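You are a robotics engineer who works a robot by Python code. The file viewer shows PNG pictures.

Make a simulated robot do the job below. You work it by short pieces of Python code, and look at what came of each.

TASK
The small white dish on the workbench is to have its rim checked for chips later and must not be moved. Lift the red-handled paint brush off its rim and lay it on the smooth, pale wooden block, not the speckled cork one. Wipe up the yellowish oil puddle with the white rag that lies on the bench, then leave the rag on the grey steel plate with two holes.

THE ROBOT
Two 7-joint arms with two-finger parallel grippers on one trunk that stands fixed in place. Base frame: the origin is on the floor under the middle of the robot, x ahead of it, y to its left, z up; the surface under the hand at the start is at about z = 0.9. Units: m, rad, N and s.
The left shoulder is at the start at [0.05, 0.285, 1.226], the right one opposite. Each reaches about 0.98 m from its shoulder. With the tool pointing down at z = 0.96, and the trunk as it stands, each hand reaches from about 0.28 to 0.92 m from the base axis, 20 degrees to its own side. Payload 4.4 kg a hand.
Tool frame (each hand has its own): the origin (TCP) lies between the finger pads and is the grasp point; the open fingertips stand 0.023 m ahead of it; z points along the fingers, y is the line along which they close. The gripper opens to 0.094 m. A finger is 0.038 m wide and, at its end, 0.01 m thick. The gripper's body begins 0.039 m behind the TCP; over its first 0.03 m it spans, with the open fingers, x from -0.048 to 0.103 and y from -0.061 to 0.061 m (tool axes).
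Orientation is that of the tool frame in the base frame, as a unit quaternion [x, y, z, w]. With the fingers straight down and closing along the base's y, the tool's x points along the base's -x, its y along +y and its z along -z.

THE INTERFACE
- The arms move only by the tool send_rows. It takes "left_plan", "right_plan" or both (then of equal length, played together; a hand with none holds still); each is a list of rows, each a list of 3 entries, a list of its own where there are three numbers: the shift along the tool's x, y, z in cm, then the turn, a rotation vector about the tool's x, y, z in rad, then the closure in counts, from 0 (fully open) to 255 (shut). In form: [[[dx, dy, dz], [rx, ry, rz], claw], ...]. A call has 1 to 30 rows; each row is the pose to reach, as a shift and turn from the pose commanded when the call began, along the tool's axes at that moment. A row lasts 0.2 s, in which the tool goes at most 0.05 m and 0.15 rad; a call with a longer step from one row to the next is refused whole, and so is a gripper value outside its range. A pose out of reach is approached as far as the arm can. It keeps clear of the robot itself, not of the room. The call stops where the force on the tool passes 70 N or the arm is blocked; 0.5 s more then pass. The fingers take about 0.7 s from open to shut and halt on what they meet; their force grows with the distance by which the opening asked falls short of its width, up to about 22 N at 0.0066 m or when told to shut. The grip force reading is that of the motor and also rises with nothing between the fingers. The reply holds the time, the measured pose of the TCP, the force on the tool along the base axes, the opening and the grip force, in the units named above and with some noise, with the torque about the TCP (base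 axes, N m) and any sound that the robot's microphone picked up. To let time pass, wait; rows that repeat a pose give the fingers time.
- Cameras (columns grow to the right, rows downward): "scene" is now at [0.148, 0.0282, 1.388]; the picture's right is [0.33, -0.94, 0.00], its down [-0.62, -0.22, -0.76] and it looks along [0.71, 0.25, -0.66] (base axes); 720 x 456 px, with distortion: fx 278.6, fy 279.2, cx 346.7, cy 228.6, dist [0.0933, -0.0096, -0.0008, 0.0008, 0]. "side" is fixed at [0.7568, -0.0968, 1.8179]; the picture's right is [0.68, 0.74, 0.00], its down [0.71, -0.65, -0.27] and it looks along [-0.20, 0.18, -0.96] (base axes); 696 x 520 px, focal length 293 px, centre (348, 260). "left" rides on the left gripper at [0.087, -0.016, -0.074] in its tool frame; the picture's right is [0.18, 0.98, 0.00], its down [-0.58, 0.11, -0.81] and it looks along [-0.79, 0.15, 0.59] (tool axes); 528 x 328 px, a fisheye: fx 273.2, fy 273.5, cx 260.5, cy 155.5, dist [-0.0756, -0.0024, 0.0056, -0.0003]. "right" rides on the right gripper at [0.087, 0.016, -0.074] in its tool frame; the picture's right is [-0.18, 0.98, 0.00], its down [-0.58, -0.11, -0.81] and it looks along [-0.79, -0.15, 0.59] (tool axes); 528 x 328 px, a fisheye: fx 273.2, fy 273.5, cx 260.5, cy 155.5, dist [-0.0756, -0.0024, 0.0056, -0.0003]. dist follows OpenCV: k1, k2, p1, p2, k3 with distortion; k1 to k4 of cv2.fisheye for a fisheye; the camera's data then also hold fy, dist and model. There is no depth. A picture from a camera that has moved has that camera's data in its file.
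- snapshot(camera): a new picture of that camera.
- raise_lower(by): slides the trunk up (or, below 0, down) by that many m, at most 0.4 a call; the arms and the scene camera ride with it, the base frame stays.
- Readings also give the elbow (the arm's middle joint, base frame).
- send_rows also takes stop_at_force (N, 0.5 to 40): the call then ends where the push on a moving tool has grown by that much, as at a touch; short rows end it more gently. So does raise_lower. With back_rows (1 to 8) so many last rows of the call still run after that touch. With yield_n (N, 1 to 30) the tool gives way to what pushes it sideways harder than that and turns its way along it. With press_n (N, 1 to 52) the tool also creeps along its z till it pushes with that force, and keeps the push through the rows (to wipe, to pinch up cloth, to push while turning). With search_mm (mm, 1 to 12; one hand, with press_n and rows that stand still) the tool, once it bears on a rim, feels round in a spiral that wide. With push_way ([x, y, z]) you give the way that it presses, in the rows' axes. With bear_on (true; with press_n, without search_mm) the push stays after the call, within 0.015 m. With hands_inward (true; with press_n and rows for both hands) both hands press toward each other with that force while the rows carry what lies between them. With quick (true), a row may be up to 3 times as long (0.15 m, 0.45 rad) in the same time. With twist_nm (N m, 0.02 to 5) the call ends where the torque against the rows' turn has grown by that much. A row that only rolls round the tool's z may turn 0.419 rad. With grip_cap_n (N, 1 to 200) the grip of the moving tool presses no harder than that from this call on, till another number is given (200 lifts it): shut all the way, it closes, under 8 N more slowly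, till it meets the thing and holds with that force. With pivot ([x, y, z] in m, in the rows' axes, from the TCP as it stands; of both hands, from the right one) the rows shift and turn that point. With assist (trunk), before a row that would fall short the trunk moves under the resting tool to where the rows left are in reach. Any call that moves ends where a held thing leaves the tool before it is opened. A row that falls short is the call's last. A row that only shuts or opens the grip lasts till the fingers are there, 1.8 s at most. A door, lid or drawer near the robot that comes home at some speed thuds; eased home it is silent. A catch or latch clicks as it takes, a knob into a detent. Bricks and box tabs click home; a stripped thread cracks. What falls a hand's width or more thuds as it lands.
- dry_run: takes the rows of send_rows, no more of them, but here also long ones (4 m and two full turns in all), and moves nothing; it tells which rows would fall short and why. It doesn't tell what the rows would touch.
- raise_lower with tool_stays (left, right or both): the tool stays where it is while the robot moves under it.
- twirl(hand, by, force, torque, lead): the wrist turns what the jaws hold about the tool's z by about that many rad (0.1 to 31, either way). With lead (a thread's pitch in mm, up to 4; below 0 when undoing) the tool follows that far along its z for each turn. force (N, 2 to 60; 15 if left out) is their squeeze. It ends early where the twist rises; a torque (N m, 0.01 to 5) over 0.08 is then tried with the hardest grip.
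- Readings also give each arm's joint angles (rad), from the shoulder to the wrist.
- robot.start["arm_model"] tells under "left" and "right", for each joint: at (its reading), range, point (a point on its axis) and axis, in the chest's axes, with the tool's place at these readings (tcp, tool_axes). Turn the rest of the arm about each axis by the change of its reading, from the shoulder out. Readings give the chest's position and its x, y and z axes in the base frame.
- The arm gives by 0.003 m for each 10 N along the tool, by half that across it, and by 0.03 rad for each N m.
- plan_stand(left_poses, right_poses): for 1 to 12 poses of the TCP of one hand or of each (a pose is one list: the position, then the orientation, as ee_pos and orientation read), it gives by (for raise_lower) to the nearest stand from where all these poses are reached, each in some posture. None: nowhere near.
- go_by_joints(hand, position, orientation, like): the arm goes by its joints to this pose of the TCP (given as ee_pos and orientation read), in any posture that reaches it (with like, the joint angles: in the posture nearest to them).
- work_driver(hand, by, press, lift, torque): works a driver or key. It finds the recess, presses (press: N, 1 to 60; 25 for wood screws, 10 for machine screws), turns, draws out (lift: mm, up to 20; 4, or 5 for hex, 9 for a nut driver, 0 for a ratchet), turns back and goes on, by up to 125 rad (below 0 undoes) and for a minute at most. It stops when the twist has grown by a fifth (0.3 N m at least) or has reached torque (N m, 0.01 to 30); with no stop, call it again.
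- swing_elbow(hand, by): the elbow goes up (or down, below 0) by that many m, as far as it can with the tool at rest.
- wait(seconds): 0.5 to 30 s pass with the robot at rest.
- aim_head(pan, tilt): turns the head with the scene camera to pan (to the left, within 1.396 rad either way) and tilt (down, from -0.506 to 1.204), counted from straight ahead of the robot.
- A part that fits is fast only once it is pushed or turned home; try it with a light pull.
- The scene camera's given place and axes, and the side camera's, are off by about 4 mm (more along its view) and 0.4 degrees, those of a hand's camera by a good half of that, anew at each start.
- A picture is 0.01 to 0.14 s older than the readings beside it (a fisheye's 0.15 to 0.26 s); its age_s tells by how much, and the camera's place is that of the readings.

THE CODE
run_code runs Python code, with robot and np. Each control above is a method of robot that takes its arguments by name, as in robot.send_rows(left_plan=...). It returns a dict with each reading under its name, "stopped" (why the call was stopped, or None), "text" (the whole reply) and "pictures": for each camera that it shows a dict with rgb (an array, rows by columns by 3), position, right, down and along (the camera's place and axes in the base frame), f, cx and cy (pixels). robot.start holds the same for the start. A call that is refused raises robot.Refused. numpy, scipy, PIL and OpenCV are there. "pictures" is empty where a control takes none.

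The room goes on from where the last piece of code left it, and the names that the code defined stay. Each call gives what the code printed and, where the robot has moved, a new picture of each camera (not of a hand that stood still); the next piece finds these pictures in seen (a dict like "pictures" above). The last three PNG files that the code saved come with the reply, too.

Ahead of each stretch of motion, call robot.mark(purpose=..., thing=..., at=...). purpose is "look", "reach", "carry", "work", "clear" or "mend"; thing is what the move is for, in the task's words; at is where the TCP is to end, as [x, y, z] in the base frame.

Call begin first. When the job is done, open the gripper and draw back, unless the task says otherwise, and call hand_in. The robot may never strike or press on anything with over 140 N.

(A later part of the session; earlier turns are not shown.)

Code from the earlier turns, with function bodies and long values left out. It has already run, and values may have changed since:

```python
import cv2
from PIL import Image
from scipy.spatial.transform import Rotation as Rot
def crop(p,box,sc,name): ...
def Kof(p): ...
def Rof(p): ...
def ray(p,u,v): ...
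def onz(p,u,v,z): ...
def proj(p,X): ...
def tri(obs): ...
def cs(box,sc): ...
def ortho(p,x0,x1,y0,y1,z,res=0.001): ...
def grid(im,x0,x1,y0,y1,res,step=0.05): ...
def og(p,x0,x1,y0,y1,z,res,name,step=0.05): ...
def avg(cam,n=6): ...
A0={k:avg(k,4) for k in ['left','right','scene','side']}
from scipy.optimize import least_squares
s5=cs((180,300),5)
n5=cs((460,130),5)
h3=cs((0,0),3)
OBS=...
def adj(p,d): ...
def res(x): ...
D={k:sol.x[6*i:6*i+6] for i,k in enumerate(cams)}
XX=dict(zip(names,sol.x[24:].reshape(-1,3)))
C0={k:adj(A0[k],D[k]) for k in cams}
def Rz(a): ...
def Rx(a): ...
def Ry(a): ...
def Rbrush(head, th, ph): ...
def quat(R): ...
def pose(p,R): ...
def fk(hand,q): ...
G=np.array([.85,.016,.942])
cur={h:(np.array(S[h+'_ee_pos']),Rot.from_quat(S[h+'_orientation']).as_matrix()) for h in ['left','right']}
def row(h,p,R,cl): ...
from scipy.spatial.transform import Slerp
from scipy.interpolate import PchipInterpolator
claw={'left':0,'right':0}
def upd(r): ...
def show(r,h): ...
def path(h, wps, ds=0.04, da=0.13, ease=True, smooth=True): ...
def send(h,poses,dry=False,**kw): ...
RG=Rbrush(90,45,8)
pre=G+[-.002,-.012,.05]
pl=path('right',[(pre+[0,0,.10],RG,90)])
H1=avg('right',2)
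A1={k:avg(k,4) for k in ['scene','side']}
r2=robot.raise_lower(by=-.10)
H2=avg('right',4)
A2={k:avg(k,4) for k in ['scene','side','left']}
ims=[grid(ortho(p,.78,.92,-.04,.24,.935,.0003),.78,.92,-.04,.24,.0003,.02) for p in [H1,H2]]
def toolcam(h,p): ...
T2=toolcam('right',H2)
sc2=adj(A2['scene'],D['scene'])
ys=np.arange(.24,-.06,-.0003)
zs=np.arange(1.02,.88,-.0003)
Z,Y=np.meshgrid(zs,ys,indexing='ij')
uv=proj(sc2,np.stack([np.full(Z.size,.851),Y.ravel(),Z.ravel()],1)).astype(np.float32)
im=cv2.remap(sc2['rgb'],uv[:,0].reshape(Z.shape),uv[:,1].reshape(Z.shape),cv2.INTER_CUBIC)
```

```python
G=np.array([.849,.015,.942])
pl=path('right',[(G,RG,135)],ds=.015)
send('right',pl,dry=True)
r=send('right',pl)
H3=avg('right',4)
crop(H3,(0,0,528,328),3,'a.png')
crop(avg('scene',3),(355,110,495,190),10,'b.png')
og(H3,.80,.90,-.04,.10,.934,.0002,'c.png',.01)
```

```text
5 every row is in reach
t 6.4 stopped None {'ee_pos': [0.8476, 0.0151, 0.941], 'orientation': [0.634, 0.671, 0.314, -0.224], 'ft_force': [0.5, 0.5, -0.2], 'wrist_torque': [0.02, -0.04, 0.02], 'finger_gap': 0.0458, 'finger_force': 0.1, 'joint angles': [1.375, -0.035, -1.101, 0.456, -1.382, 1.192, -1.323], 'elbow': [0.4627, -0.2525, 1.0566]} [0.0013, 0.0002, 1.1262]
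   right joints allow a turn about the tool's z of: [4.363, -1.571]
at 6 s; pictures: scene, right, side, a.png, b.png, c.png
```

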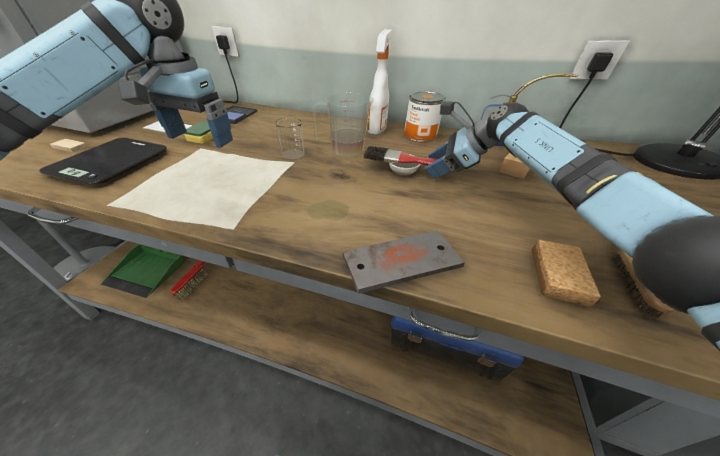

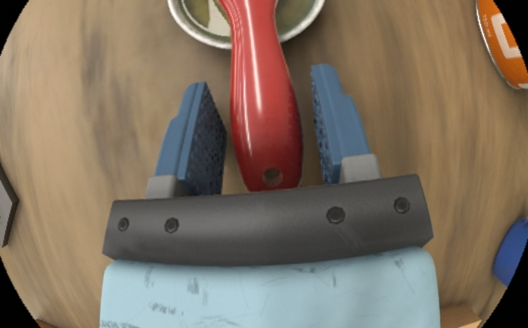

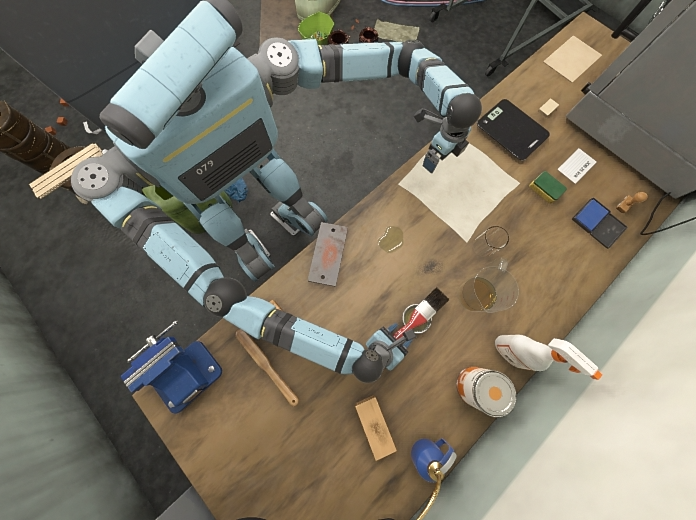

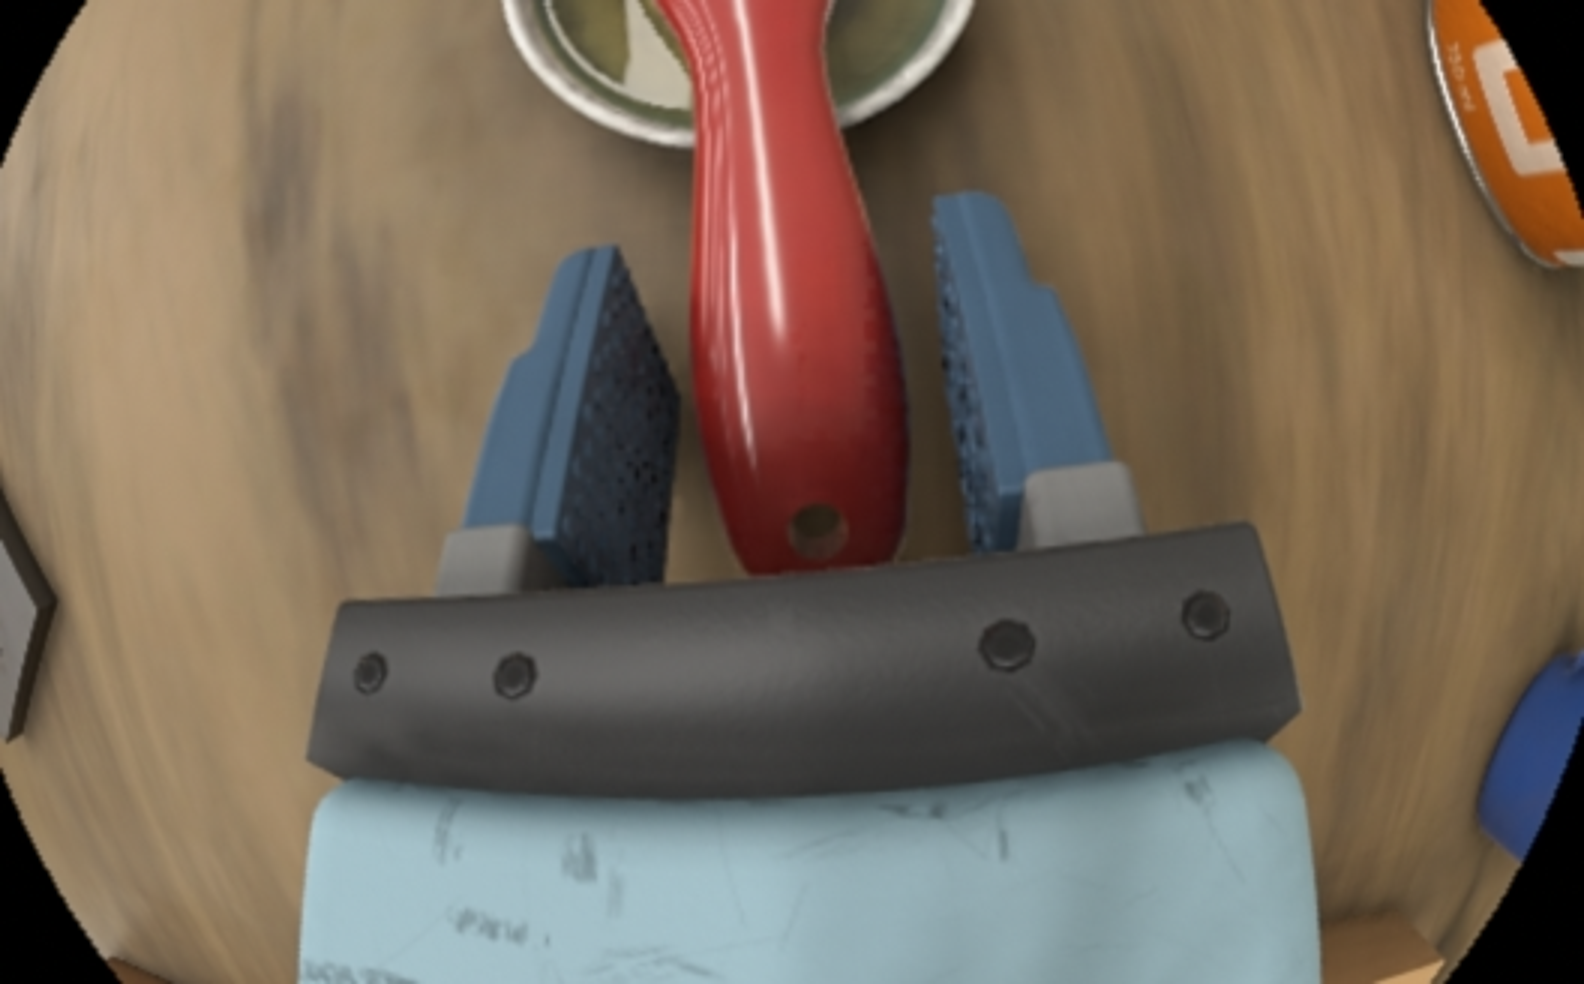

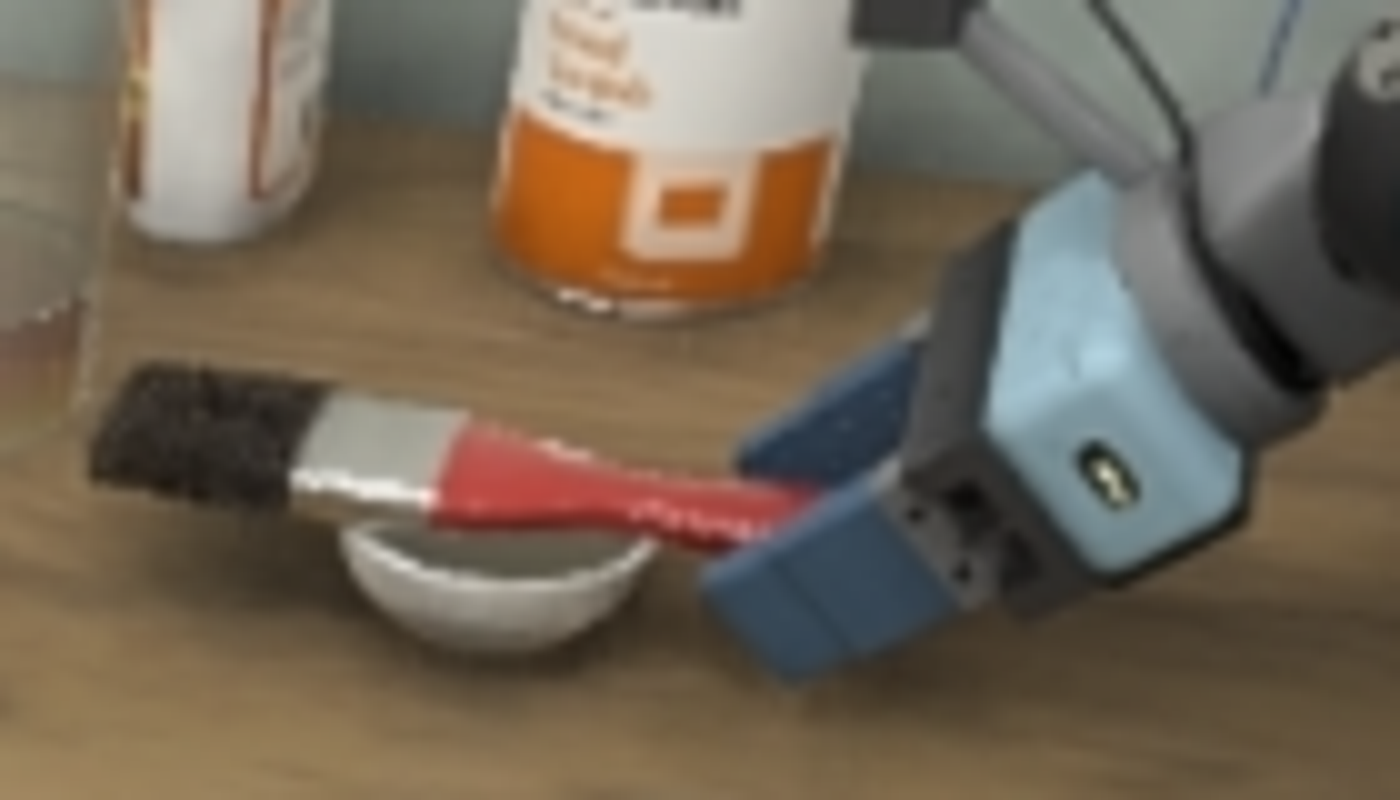

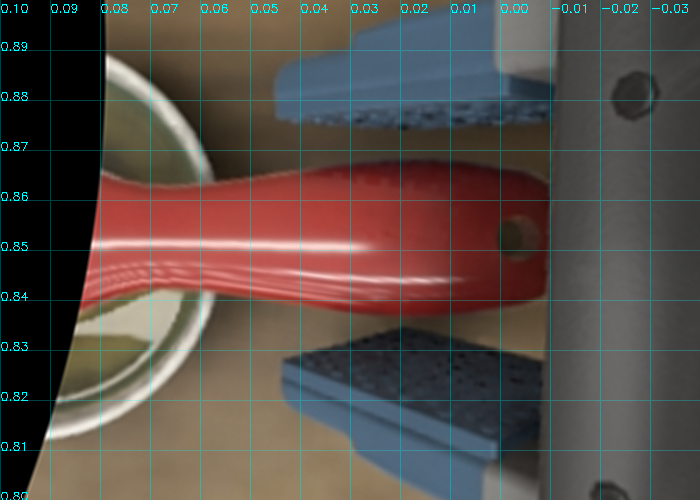

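```python
Z3=[0.,0.,0.]
r=robot.send_rows(right_plan=[[Z3,Z3,168],[Z3,Z3,185],[Z3,Z3,255]]);upd(r);claw['right']=255;show(r,'right')
H4=avg('right',3)
crop(H4,(0,0,528,328),3,'a.png')
crop(avg('scene',3),(355,110,495,190),10,'b.png')
```

```text
t 7.6 stopped None {'ee_pos': [0.8475, 0.0149, 0.9411], 'orientation': [0.634, 0.671, 0.314, -0.224], 'ft_force': [0.8, -0.6, -0.5], 'mean force': [0.09, 0.1, -0.07], 'wrist_torque': [0.01, -0.01, 0.0], 'finger_gap': 0.0307, 'finger_force': 21.6, 'joint angles': [1.375, -0.035, -1.101, 0.457, -1.382, 1.192, -1.323], 'elbow': [0.4627, -0.2525, 1.0566]} [0.0013, 0.0003, 1.1262]
   right joints allow a turn about the tool's z of: [4.363, -1.571]
at 8 s; pictures: scene, right, side, a.png, b.png
```

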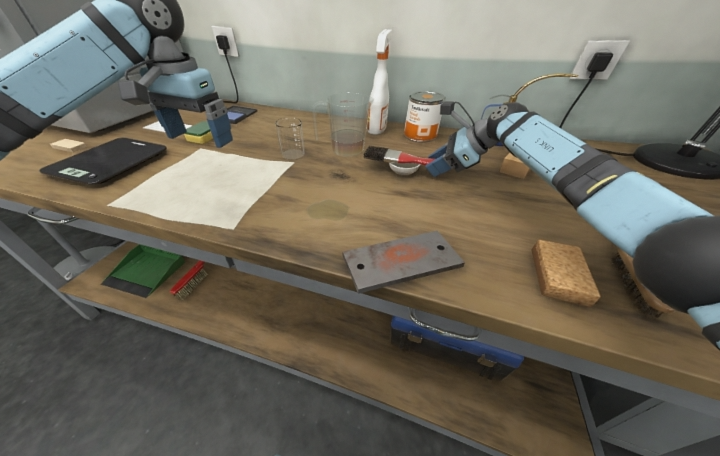

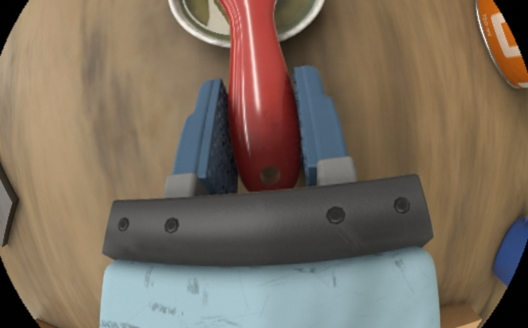

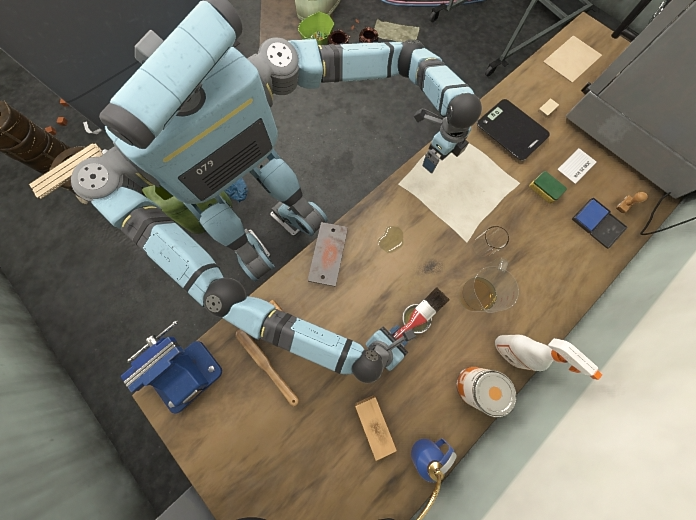

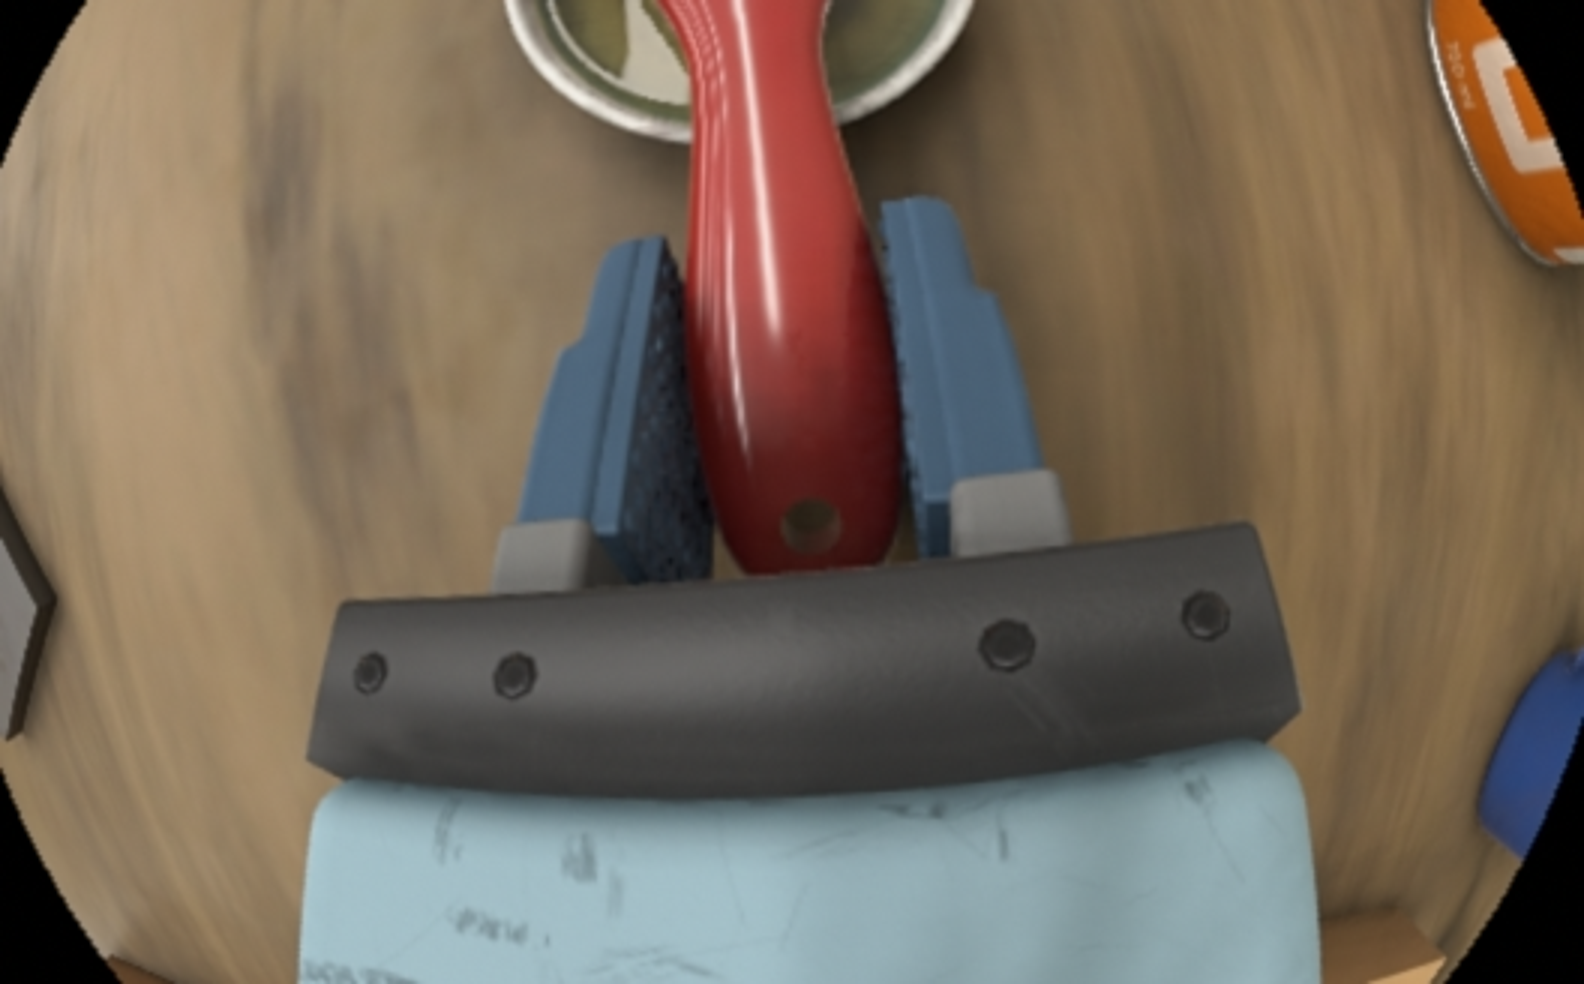

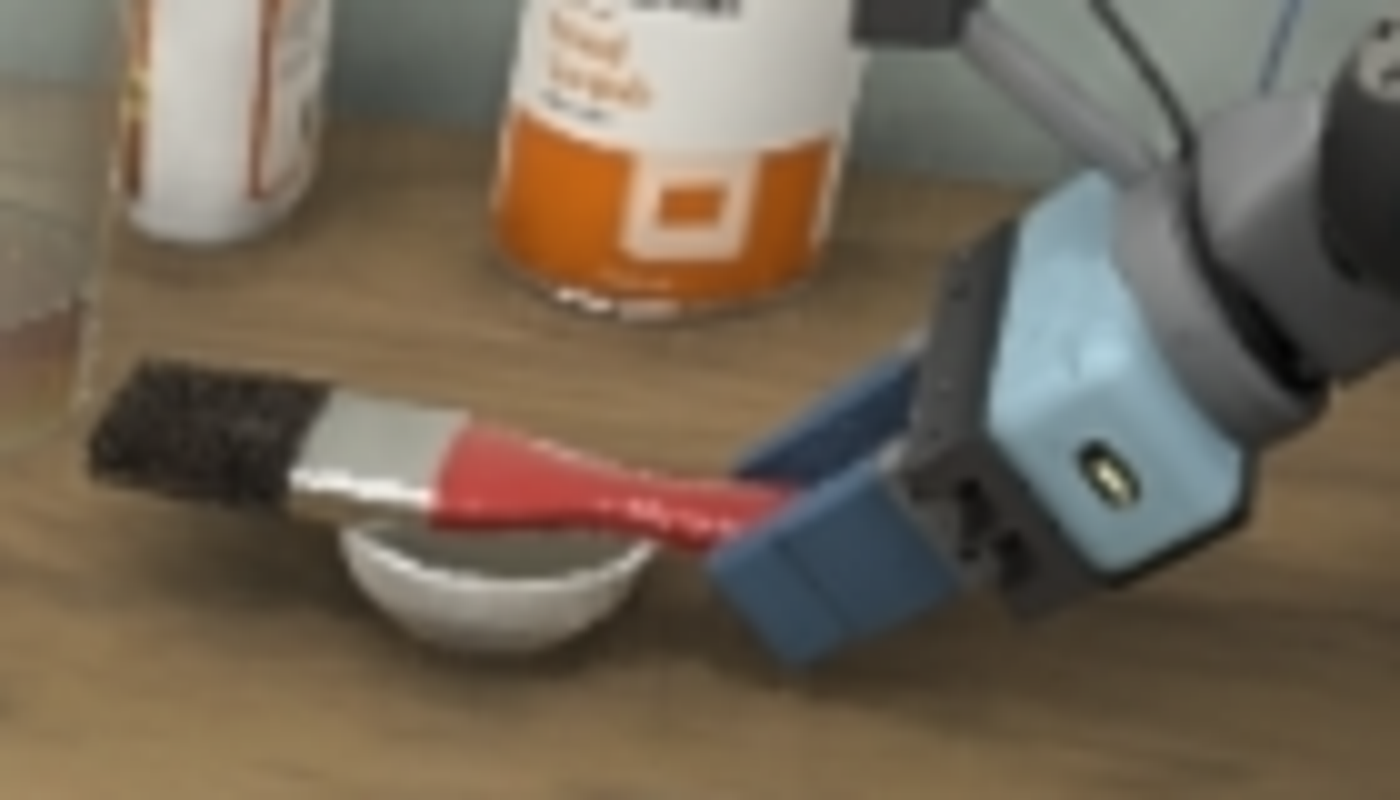

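```python
Gp,GR=cur['right']
BC=np.mean([XX[k] for k in ['blk_nlt','blk_nrt','blk_flt','blk_frt']],0)
bd=XX['blk_flt']+XX['blk_frt']-XX['blk_nlt']-XX['blk_nrt'];bd[2]=0;bd/=np.linalg.norm(bd);bh=np.degrees(np.arctan2(bd[1],bd[0]))
PL=BC-bd*.097;PL[2]=.952
print(BC,bh,PL)
robot.mark(purpose='carry',thing='red-handled paint brush',at=[float(v) for v in PL])
r=send('right',path('right',[(Gp+[0,0,.05],GR,255)],ds=.015))
crop(avg('right',2),(0,0,528,328),3,'a.png')
crop(avg('scene',3),(355,100,495,180),10,'b.png')
```

```text
[ 0.975  -0.1918  0.9367] -20.52394069532598 [ 0.8842 -0.1577  0.952 ]
t 9.0 stopped None {'ee_pos': [0.8485, 0.0143, 0.9925], 'orientation': [0.633, 0.67, 0.314, -0.227], 'ft_force': [0.4, 0.0, -0.2], 'wrist_torque': [-0.05, -0.03, -0.02], 'finger_gap': 0.0306, 'finger_force': 21.4, 'joint angles': [1.429, -0.019, -1.098, 0.49, -1.375, 1.236, -1.264], 'elbow': [0.4683, -0.2596, 1.0785]} [0.0013, 0.0003, 1.1262]
   right joints allow a turn about the tool's z of: [4.189, -1.745]
at 9 s; pictures: scene, right, side, a.png, b.png
```

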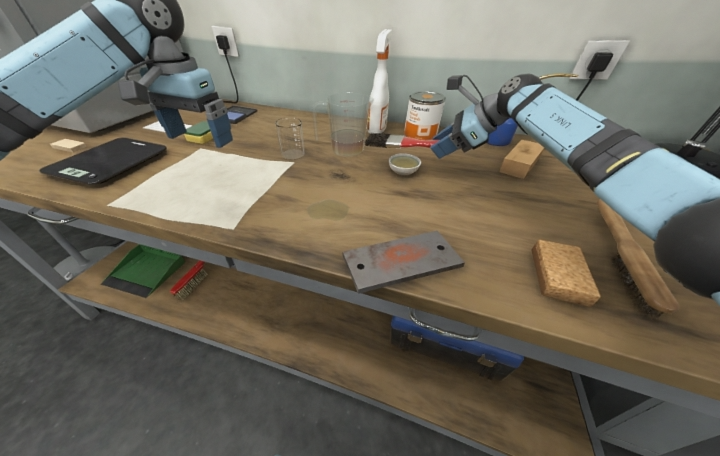

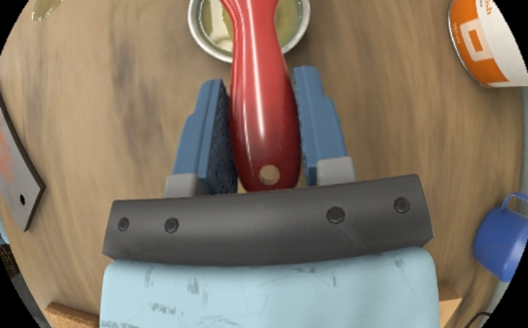

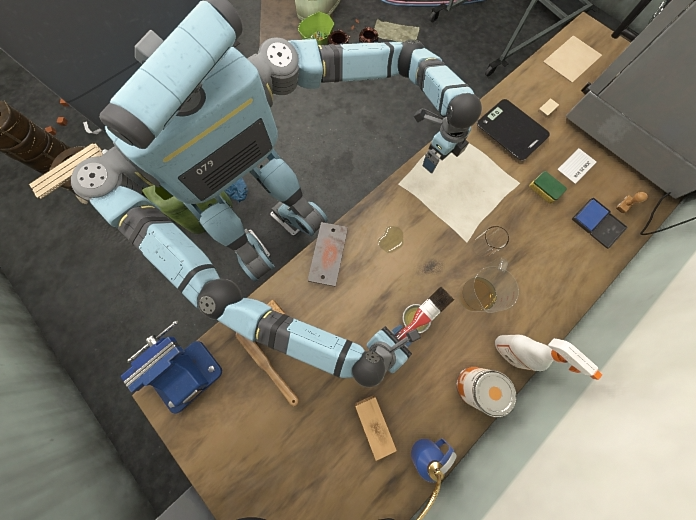

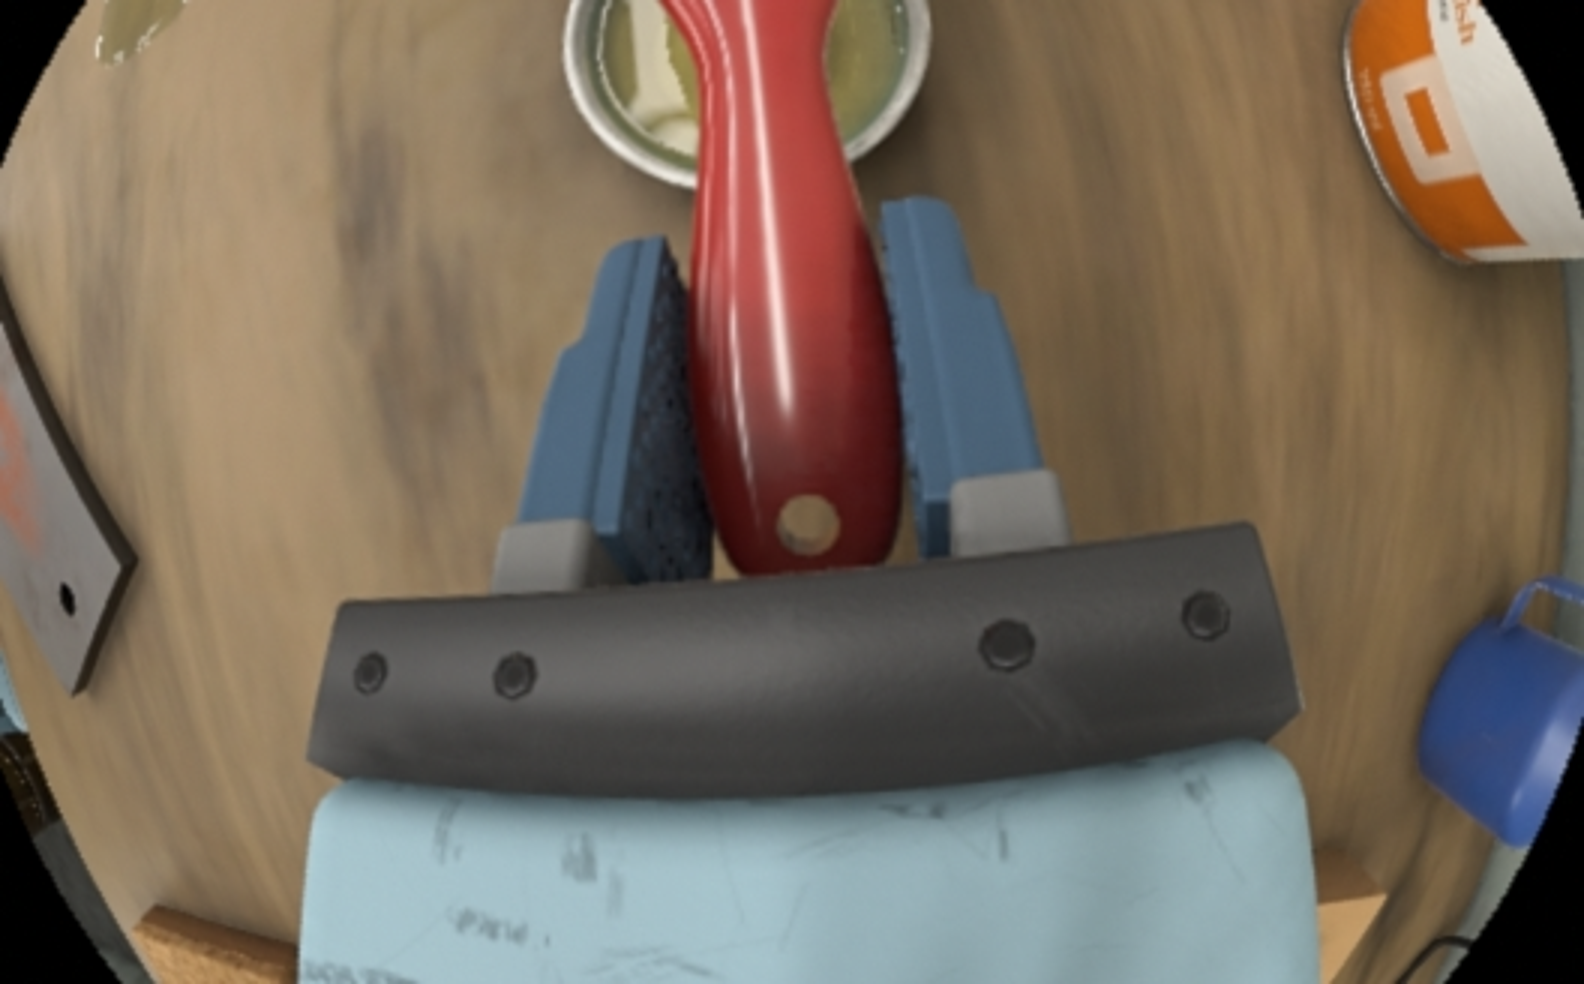

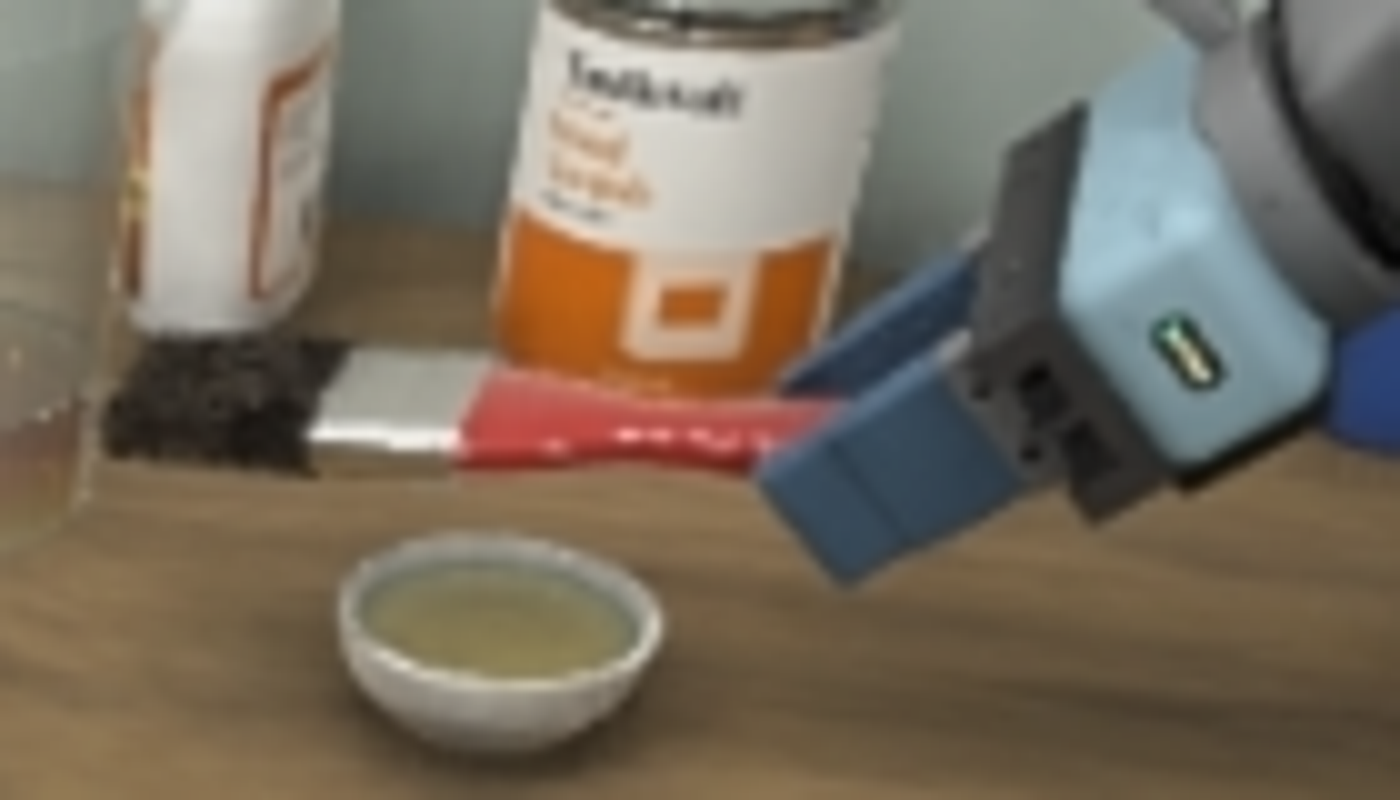

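```python
def vslice(p,o,d,name,s0=-.06,s1=.24,z0=.88,z1=1.04):
    ss=np.arange(s1,s0,-.0003);zs=np.arange(z1,z0,-.0003);Z,Y=np.meshgrid(zs,ss,indexing='ij')
    uv=proj(p,np.stack([o[0]+d[0]*Y.ravel(),o[1]+d[1]*Y.ravel(),Z.ravel()],1)).astype(np.float32)
    im=cv2.remap(p['rgb'],uv[:,0].reshape(Z.shape),uv[:,1].reshape(Z.shape),cv2.INTER_CUBIC)
    Image.fromarray(grid(im,z0,z1,s0,s1,.0003,.02)).save(name)
sc=adj(avg('scene',2),D['scene']);si=adj(avg('side',2),D['side'])
vslice(sc,(.851,0),(0,1),'a.png')
og(si,.78,.92,-.04,.24,.978,.0003,'b.png',.02)
print('oil can cap',tri([(C0['side'],*s5(1275,850)),(C0['scene'],*n5(188,45))]))
print(onz(C0['side'],*s5(1225,760),.90))
```

```text
oil can cap (array([ 1.1191, -0.1413,  1.0044]), [0.0009, 0.0009])
[ 1.1176 -0.1369  0.9   ]
at 9 s; pictures: a.png, b.png
```

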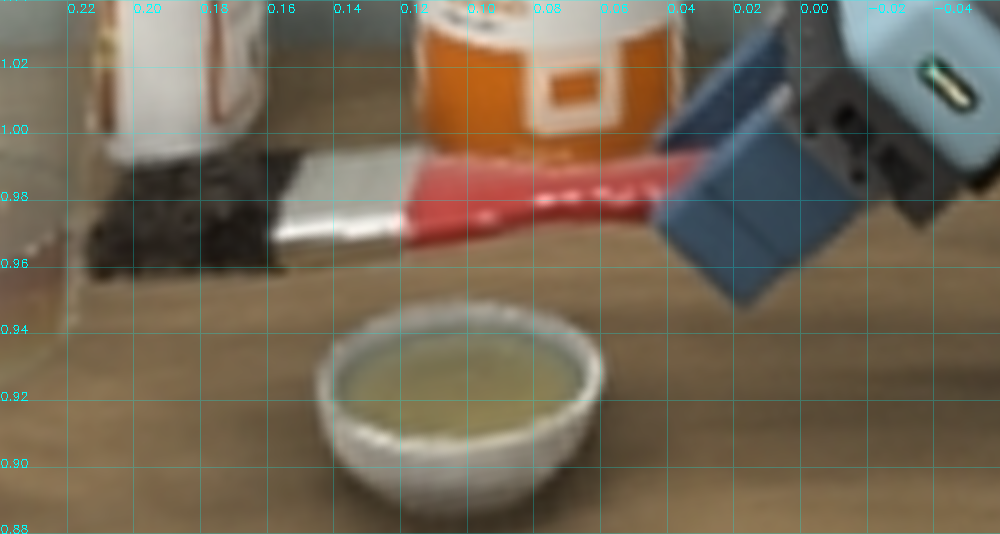

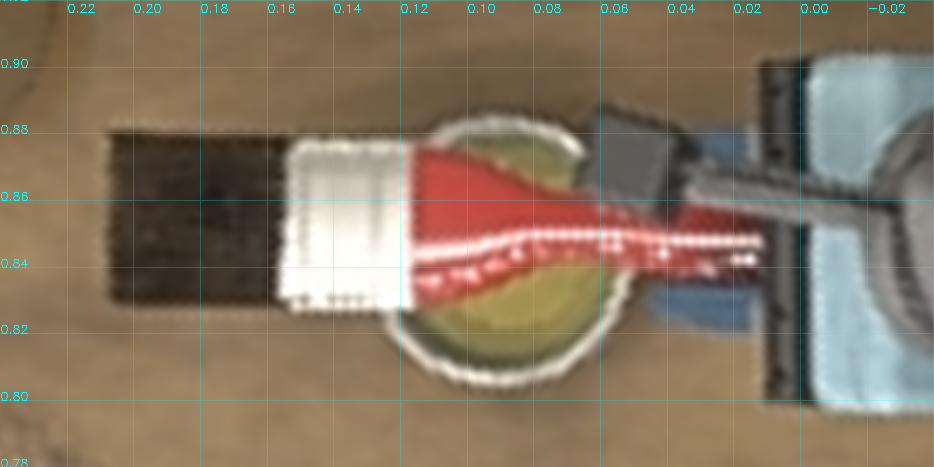

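```python
RP=Rbrush(bh+1.2,48.7,8)
wps=[([.815,-.055,1.012],Rbrush(42,48,8),255),([.822,-.130,1.005],Rbrush(bh+5,48.7,8),255),([PL[0],PL[1],.975],RP,255)]
pl=path('right',wps,ds=.025,da=.12)
for p,R,_ in pl:
    d=R[:,2].copy();d=np.cross(R[:,1],[0,0,1]);d=d/np.linalg.norm(d)*np.sign(d@R[:,2]);n=np.array([-d[1],d[0],0])
    tips=[p+.197*d+s*.026*n for s in(-1,0,1)]
    print(p,[round(min(np.linalg.norm(t[:2]-np.array(c0)) for t in tips)-r0,3) for c0,r0 in [((1.095,.09),.052),((1.118,-.14),.04),((.925,.305),.065)]])
send('right',pl,dry=True)
```

```text
[0.845  0.0093 0.9946] [np.float64(0.19), np.float64(0.378), np.float64(0.044)]
[ 0.8381 -0.0006  0.9987] [np.float64(0.169), np.float64(0.356), np.float64(0.054)]
[ 0.8316 -0.0104  1.0025] [np.float64(0.147), np.float64(0.333), np.float64(0.067)]
[ 0.8259 -0.0201  1.0058] [np.float64(0.126), np.float64(0.308), np.float64(0.076)]
[ 0.8211 -0.0297  1.0085] [np.float64(0.106), np.float64(0.281), np.float64(0.089)]
[ 0.8176 -0.0391  1.0105] [np.float64(0.088), np.float64(0.253), np.float64(0.106)]
[ 0.8155 -0.0484  1.0117] [np.float64(0.074), np.float64(0.223), np.float64(0.127)]
[ 0.815  -0.0575  1.012 ] [np.float64(0.068), np.float64(0.193), np.float64(0.152)]
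[ 0.8151 -0.0665  1.0119] [np.float64(0.071), np.float64(0.163), np.float64(0.179)]
[ 0.8154 -0.0752  1.0116] [np.float64(0.075), np.float64(0.134), np.float64(0.208)]
[ 0.8158 -0.0838  1.0111] [np.float64(0.079), np.float64(0.108), np.float64(0.239)]
[ 0.8165 -0.0923  1.0104] [np.float64(0.093), np.float64(0.085), np.float64(0.269)]
[ 0.8173 -0.1007  1.0095] [np.float64(0.113), np.float64(0.069), np.float64(0.301)]
[ 0.8184 -0.1092  1.0085] [np.float64(0.137), np.float64(0.063), np.float64(0.332)]
[ 0.8197 -0.1178  1.0072] [np.float64(0.165), np.float64(0.062), np.float64(0.364)]
[ 0.8213 -0.1264  1.0057] [np.float64(0.195), np.float64(0.059), np.float64(0.395)]
[ 0.8264 -0.1353  1.0025] [np.float64(0.213), np.float64(0.059), np.float64(0.416)]
[ 0.8452 -0.1442  0.9935] [np.float64(0.222), np.float64(0.046), np.float64(0.432)]
[ 0.8711 -0.1532  0.9812] [np.float64(0.231), np.float64(0.033), np.float64(0.451)]
[ 0.8842 -0.1577  0.975 ] [np.float64(0.237), np.float64(0.03), np.float64(0.461)]
20 every row is in reach
at 9 s; pictures: scene, side
```

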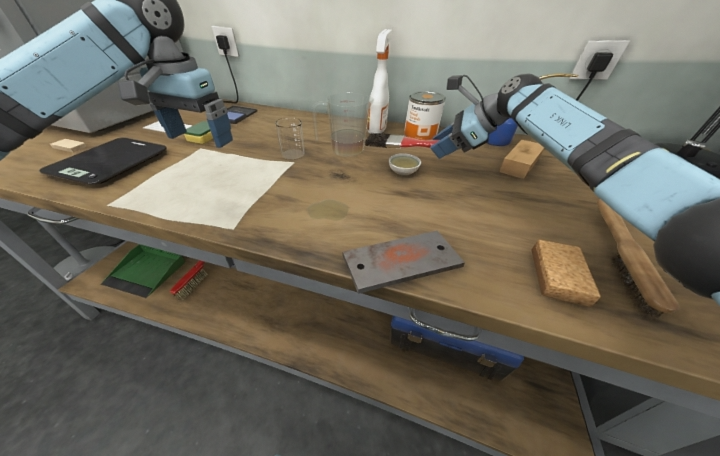

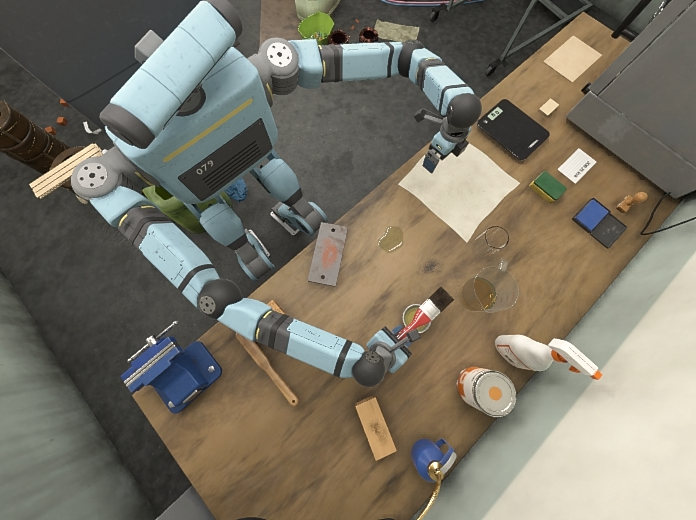

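```python
crop(A1['side'],(105,305,245,425),8,'a.png')
crop(A0['right'],(0,0,110,120),8,'b.png')
og(C0['side'],.3,.8,-.8,-.2,.9,.0007,'c.png')
q=np.array(r['right_joint angles']);ch=np.array(r['chest position'])
def ik(h,q,p,R,ch):
    def f(x):
        pp,RR,_=fk(h,x);return np.r_[(pp+ch-p)*100,Rot.from_matrix(RR.T@R).as_rotvec()*30,(x-q)*.1]
    return least_squares(f,q).x
for p,R,_ in pl:
    q=ik('right',q,p,R,ch);print(q.round(2),fk('right',q)[2][3]+ch)
```

```text
[ 1.41  0.04 -1.11  0.62 -1.4   1.19 -1.14] [ 0.4677 -0.2851  1.0678]
[ 1.39  0.13 -1.14  0.8  -1.46  1.1  -0.95] [ 0.4647 -0.3202  1.0581]
[ 1.38  0.19 -1.17  0.93 -1.54  1.02 -0.76] [ 0.4608 -0.3476  1.0543]
[ 1.38  0.25 -1.2   1.04 -1.63  0.96 -0.57] [ 0.4568 -0.3696  1.0539]
[ 1.38  0.29 -1.23  1.12 -1.73  0.92 -0.37] [ 0.453  -0.3871  1.0554]
[ 1.38  0.32 -1.25  1.19 -1.85  0.91 -0.18] [ 0.4497 -0.4003  1.0571]
[ 1.39  0.35 -1.27  1.24 -1.97  0.91  0.01] [ 0.447  -0.4096  1.0582]
[ 1.39  0.36 -1.28  1.28 -2.08  0.93  0.19] [ 0.4453 -0.4151  1.0585]
[ 1.39  0.37 -1.29  1.31 -2.19  0.97  0.34] [ 0.4445 -0.4175  1.0588]
[ 1.39  0.37 -1.29  1.33 -2.29  1.03  0.49] [ 0.4444 -0.4181  1.0589]
[ 1.39  0.37 -1.3   1.34 -2.37  1.09  0.61] [ 0.4448 -0.4168  1.0591]
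[ 1.39  0.36 -1.3   1.34 -2.43  1.16  0.73] [ 0.4458 -0.4141  1.0594]
[ 1.39  0.35 -1.31  1.33 -2.49  1.23  0.83] [ 0.4472 -0.41    1.0599]
[ 1.39  0.34 -1.31  1.32 -2.54  1.3   0.92] [ 0.4489 -0.4048  1.0605]
[ 1.4   0.32 -1.32  1.3  -2.57  1.37  1.01] [ 0.4509 -0.3985  1.0612]
[ 1.4   0.3  -1.32  1.27 -2.61  1.44  1.09] [ 0.453  -0.3913  1.0619]
[ 1.4   0.29 -1.32  1.24 -2.62  1.46  1.12] [ 0.4538 -0.3881  1.0617]
[ 1.4   0.27 -1.33  1.15 -2.62  1.42  1.11] [ 0.4557 -0.3793  1.0605]
[ 1.4   0.23 -1.33  1.03 -2.63  1.36  1.09] [ 0.4592 -0.3624  1.0598]
[ 1.4   0.21 -1.33  0.96 -2.63  1.32  1.07] [ 0.461  -0.3522  1.0598]
at 9 s; pictures: a.png, b.png, c.png
```

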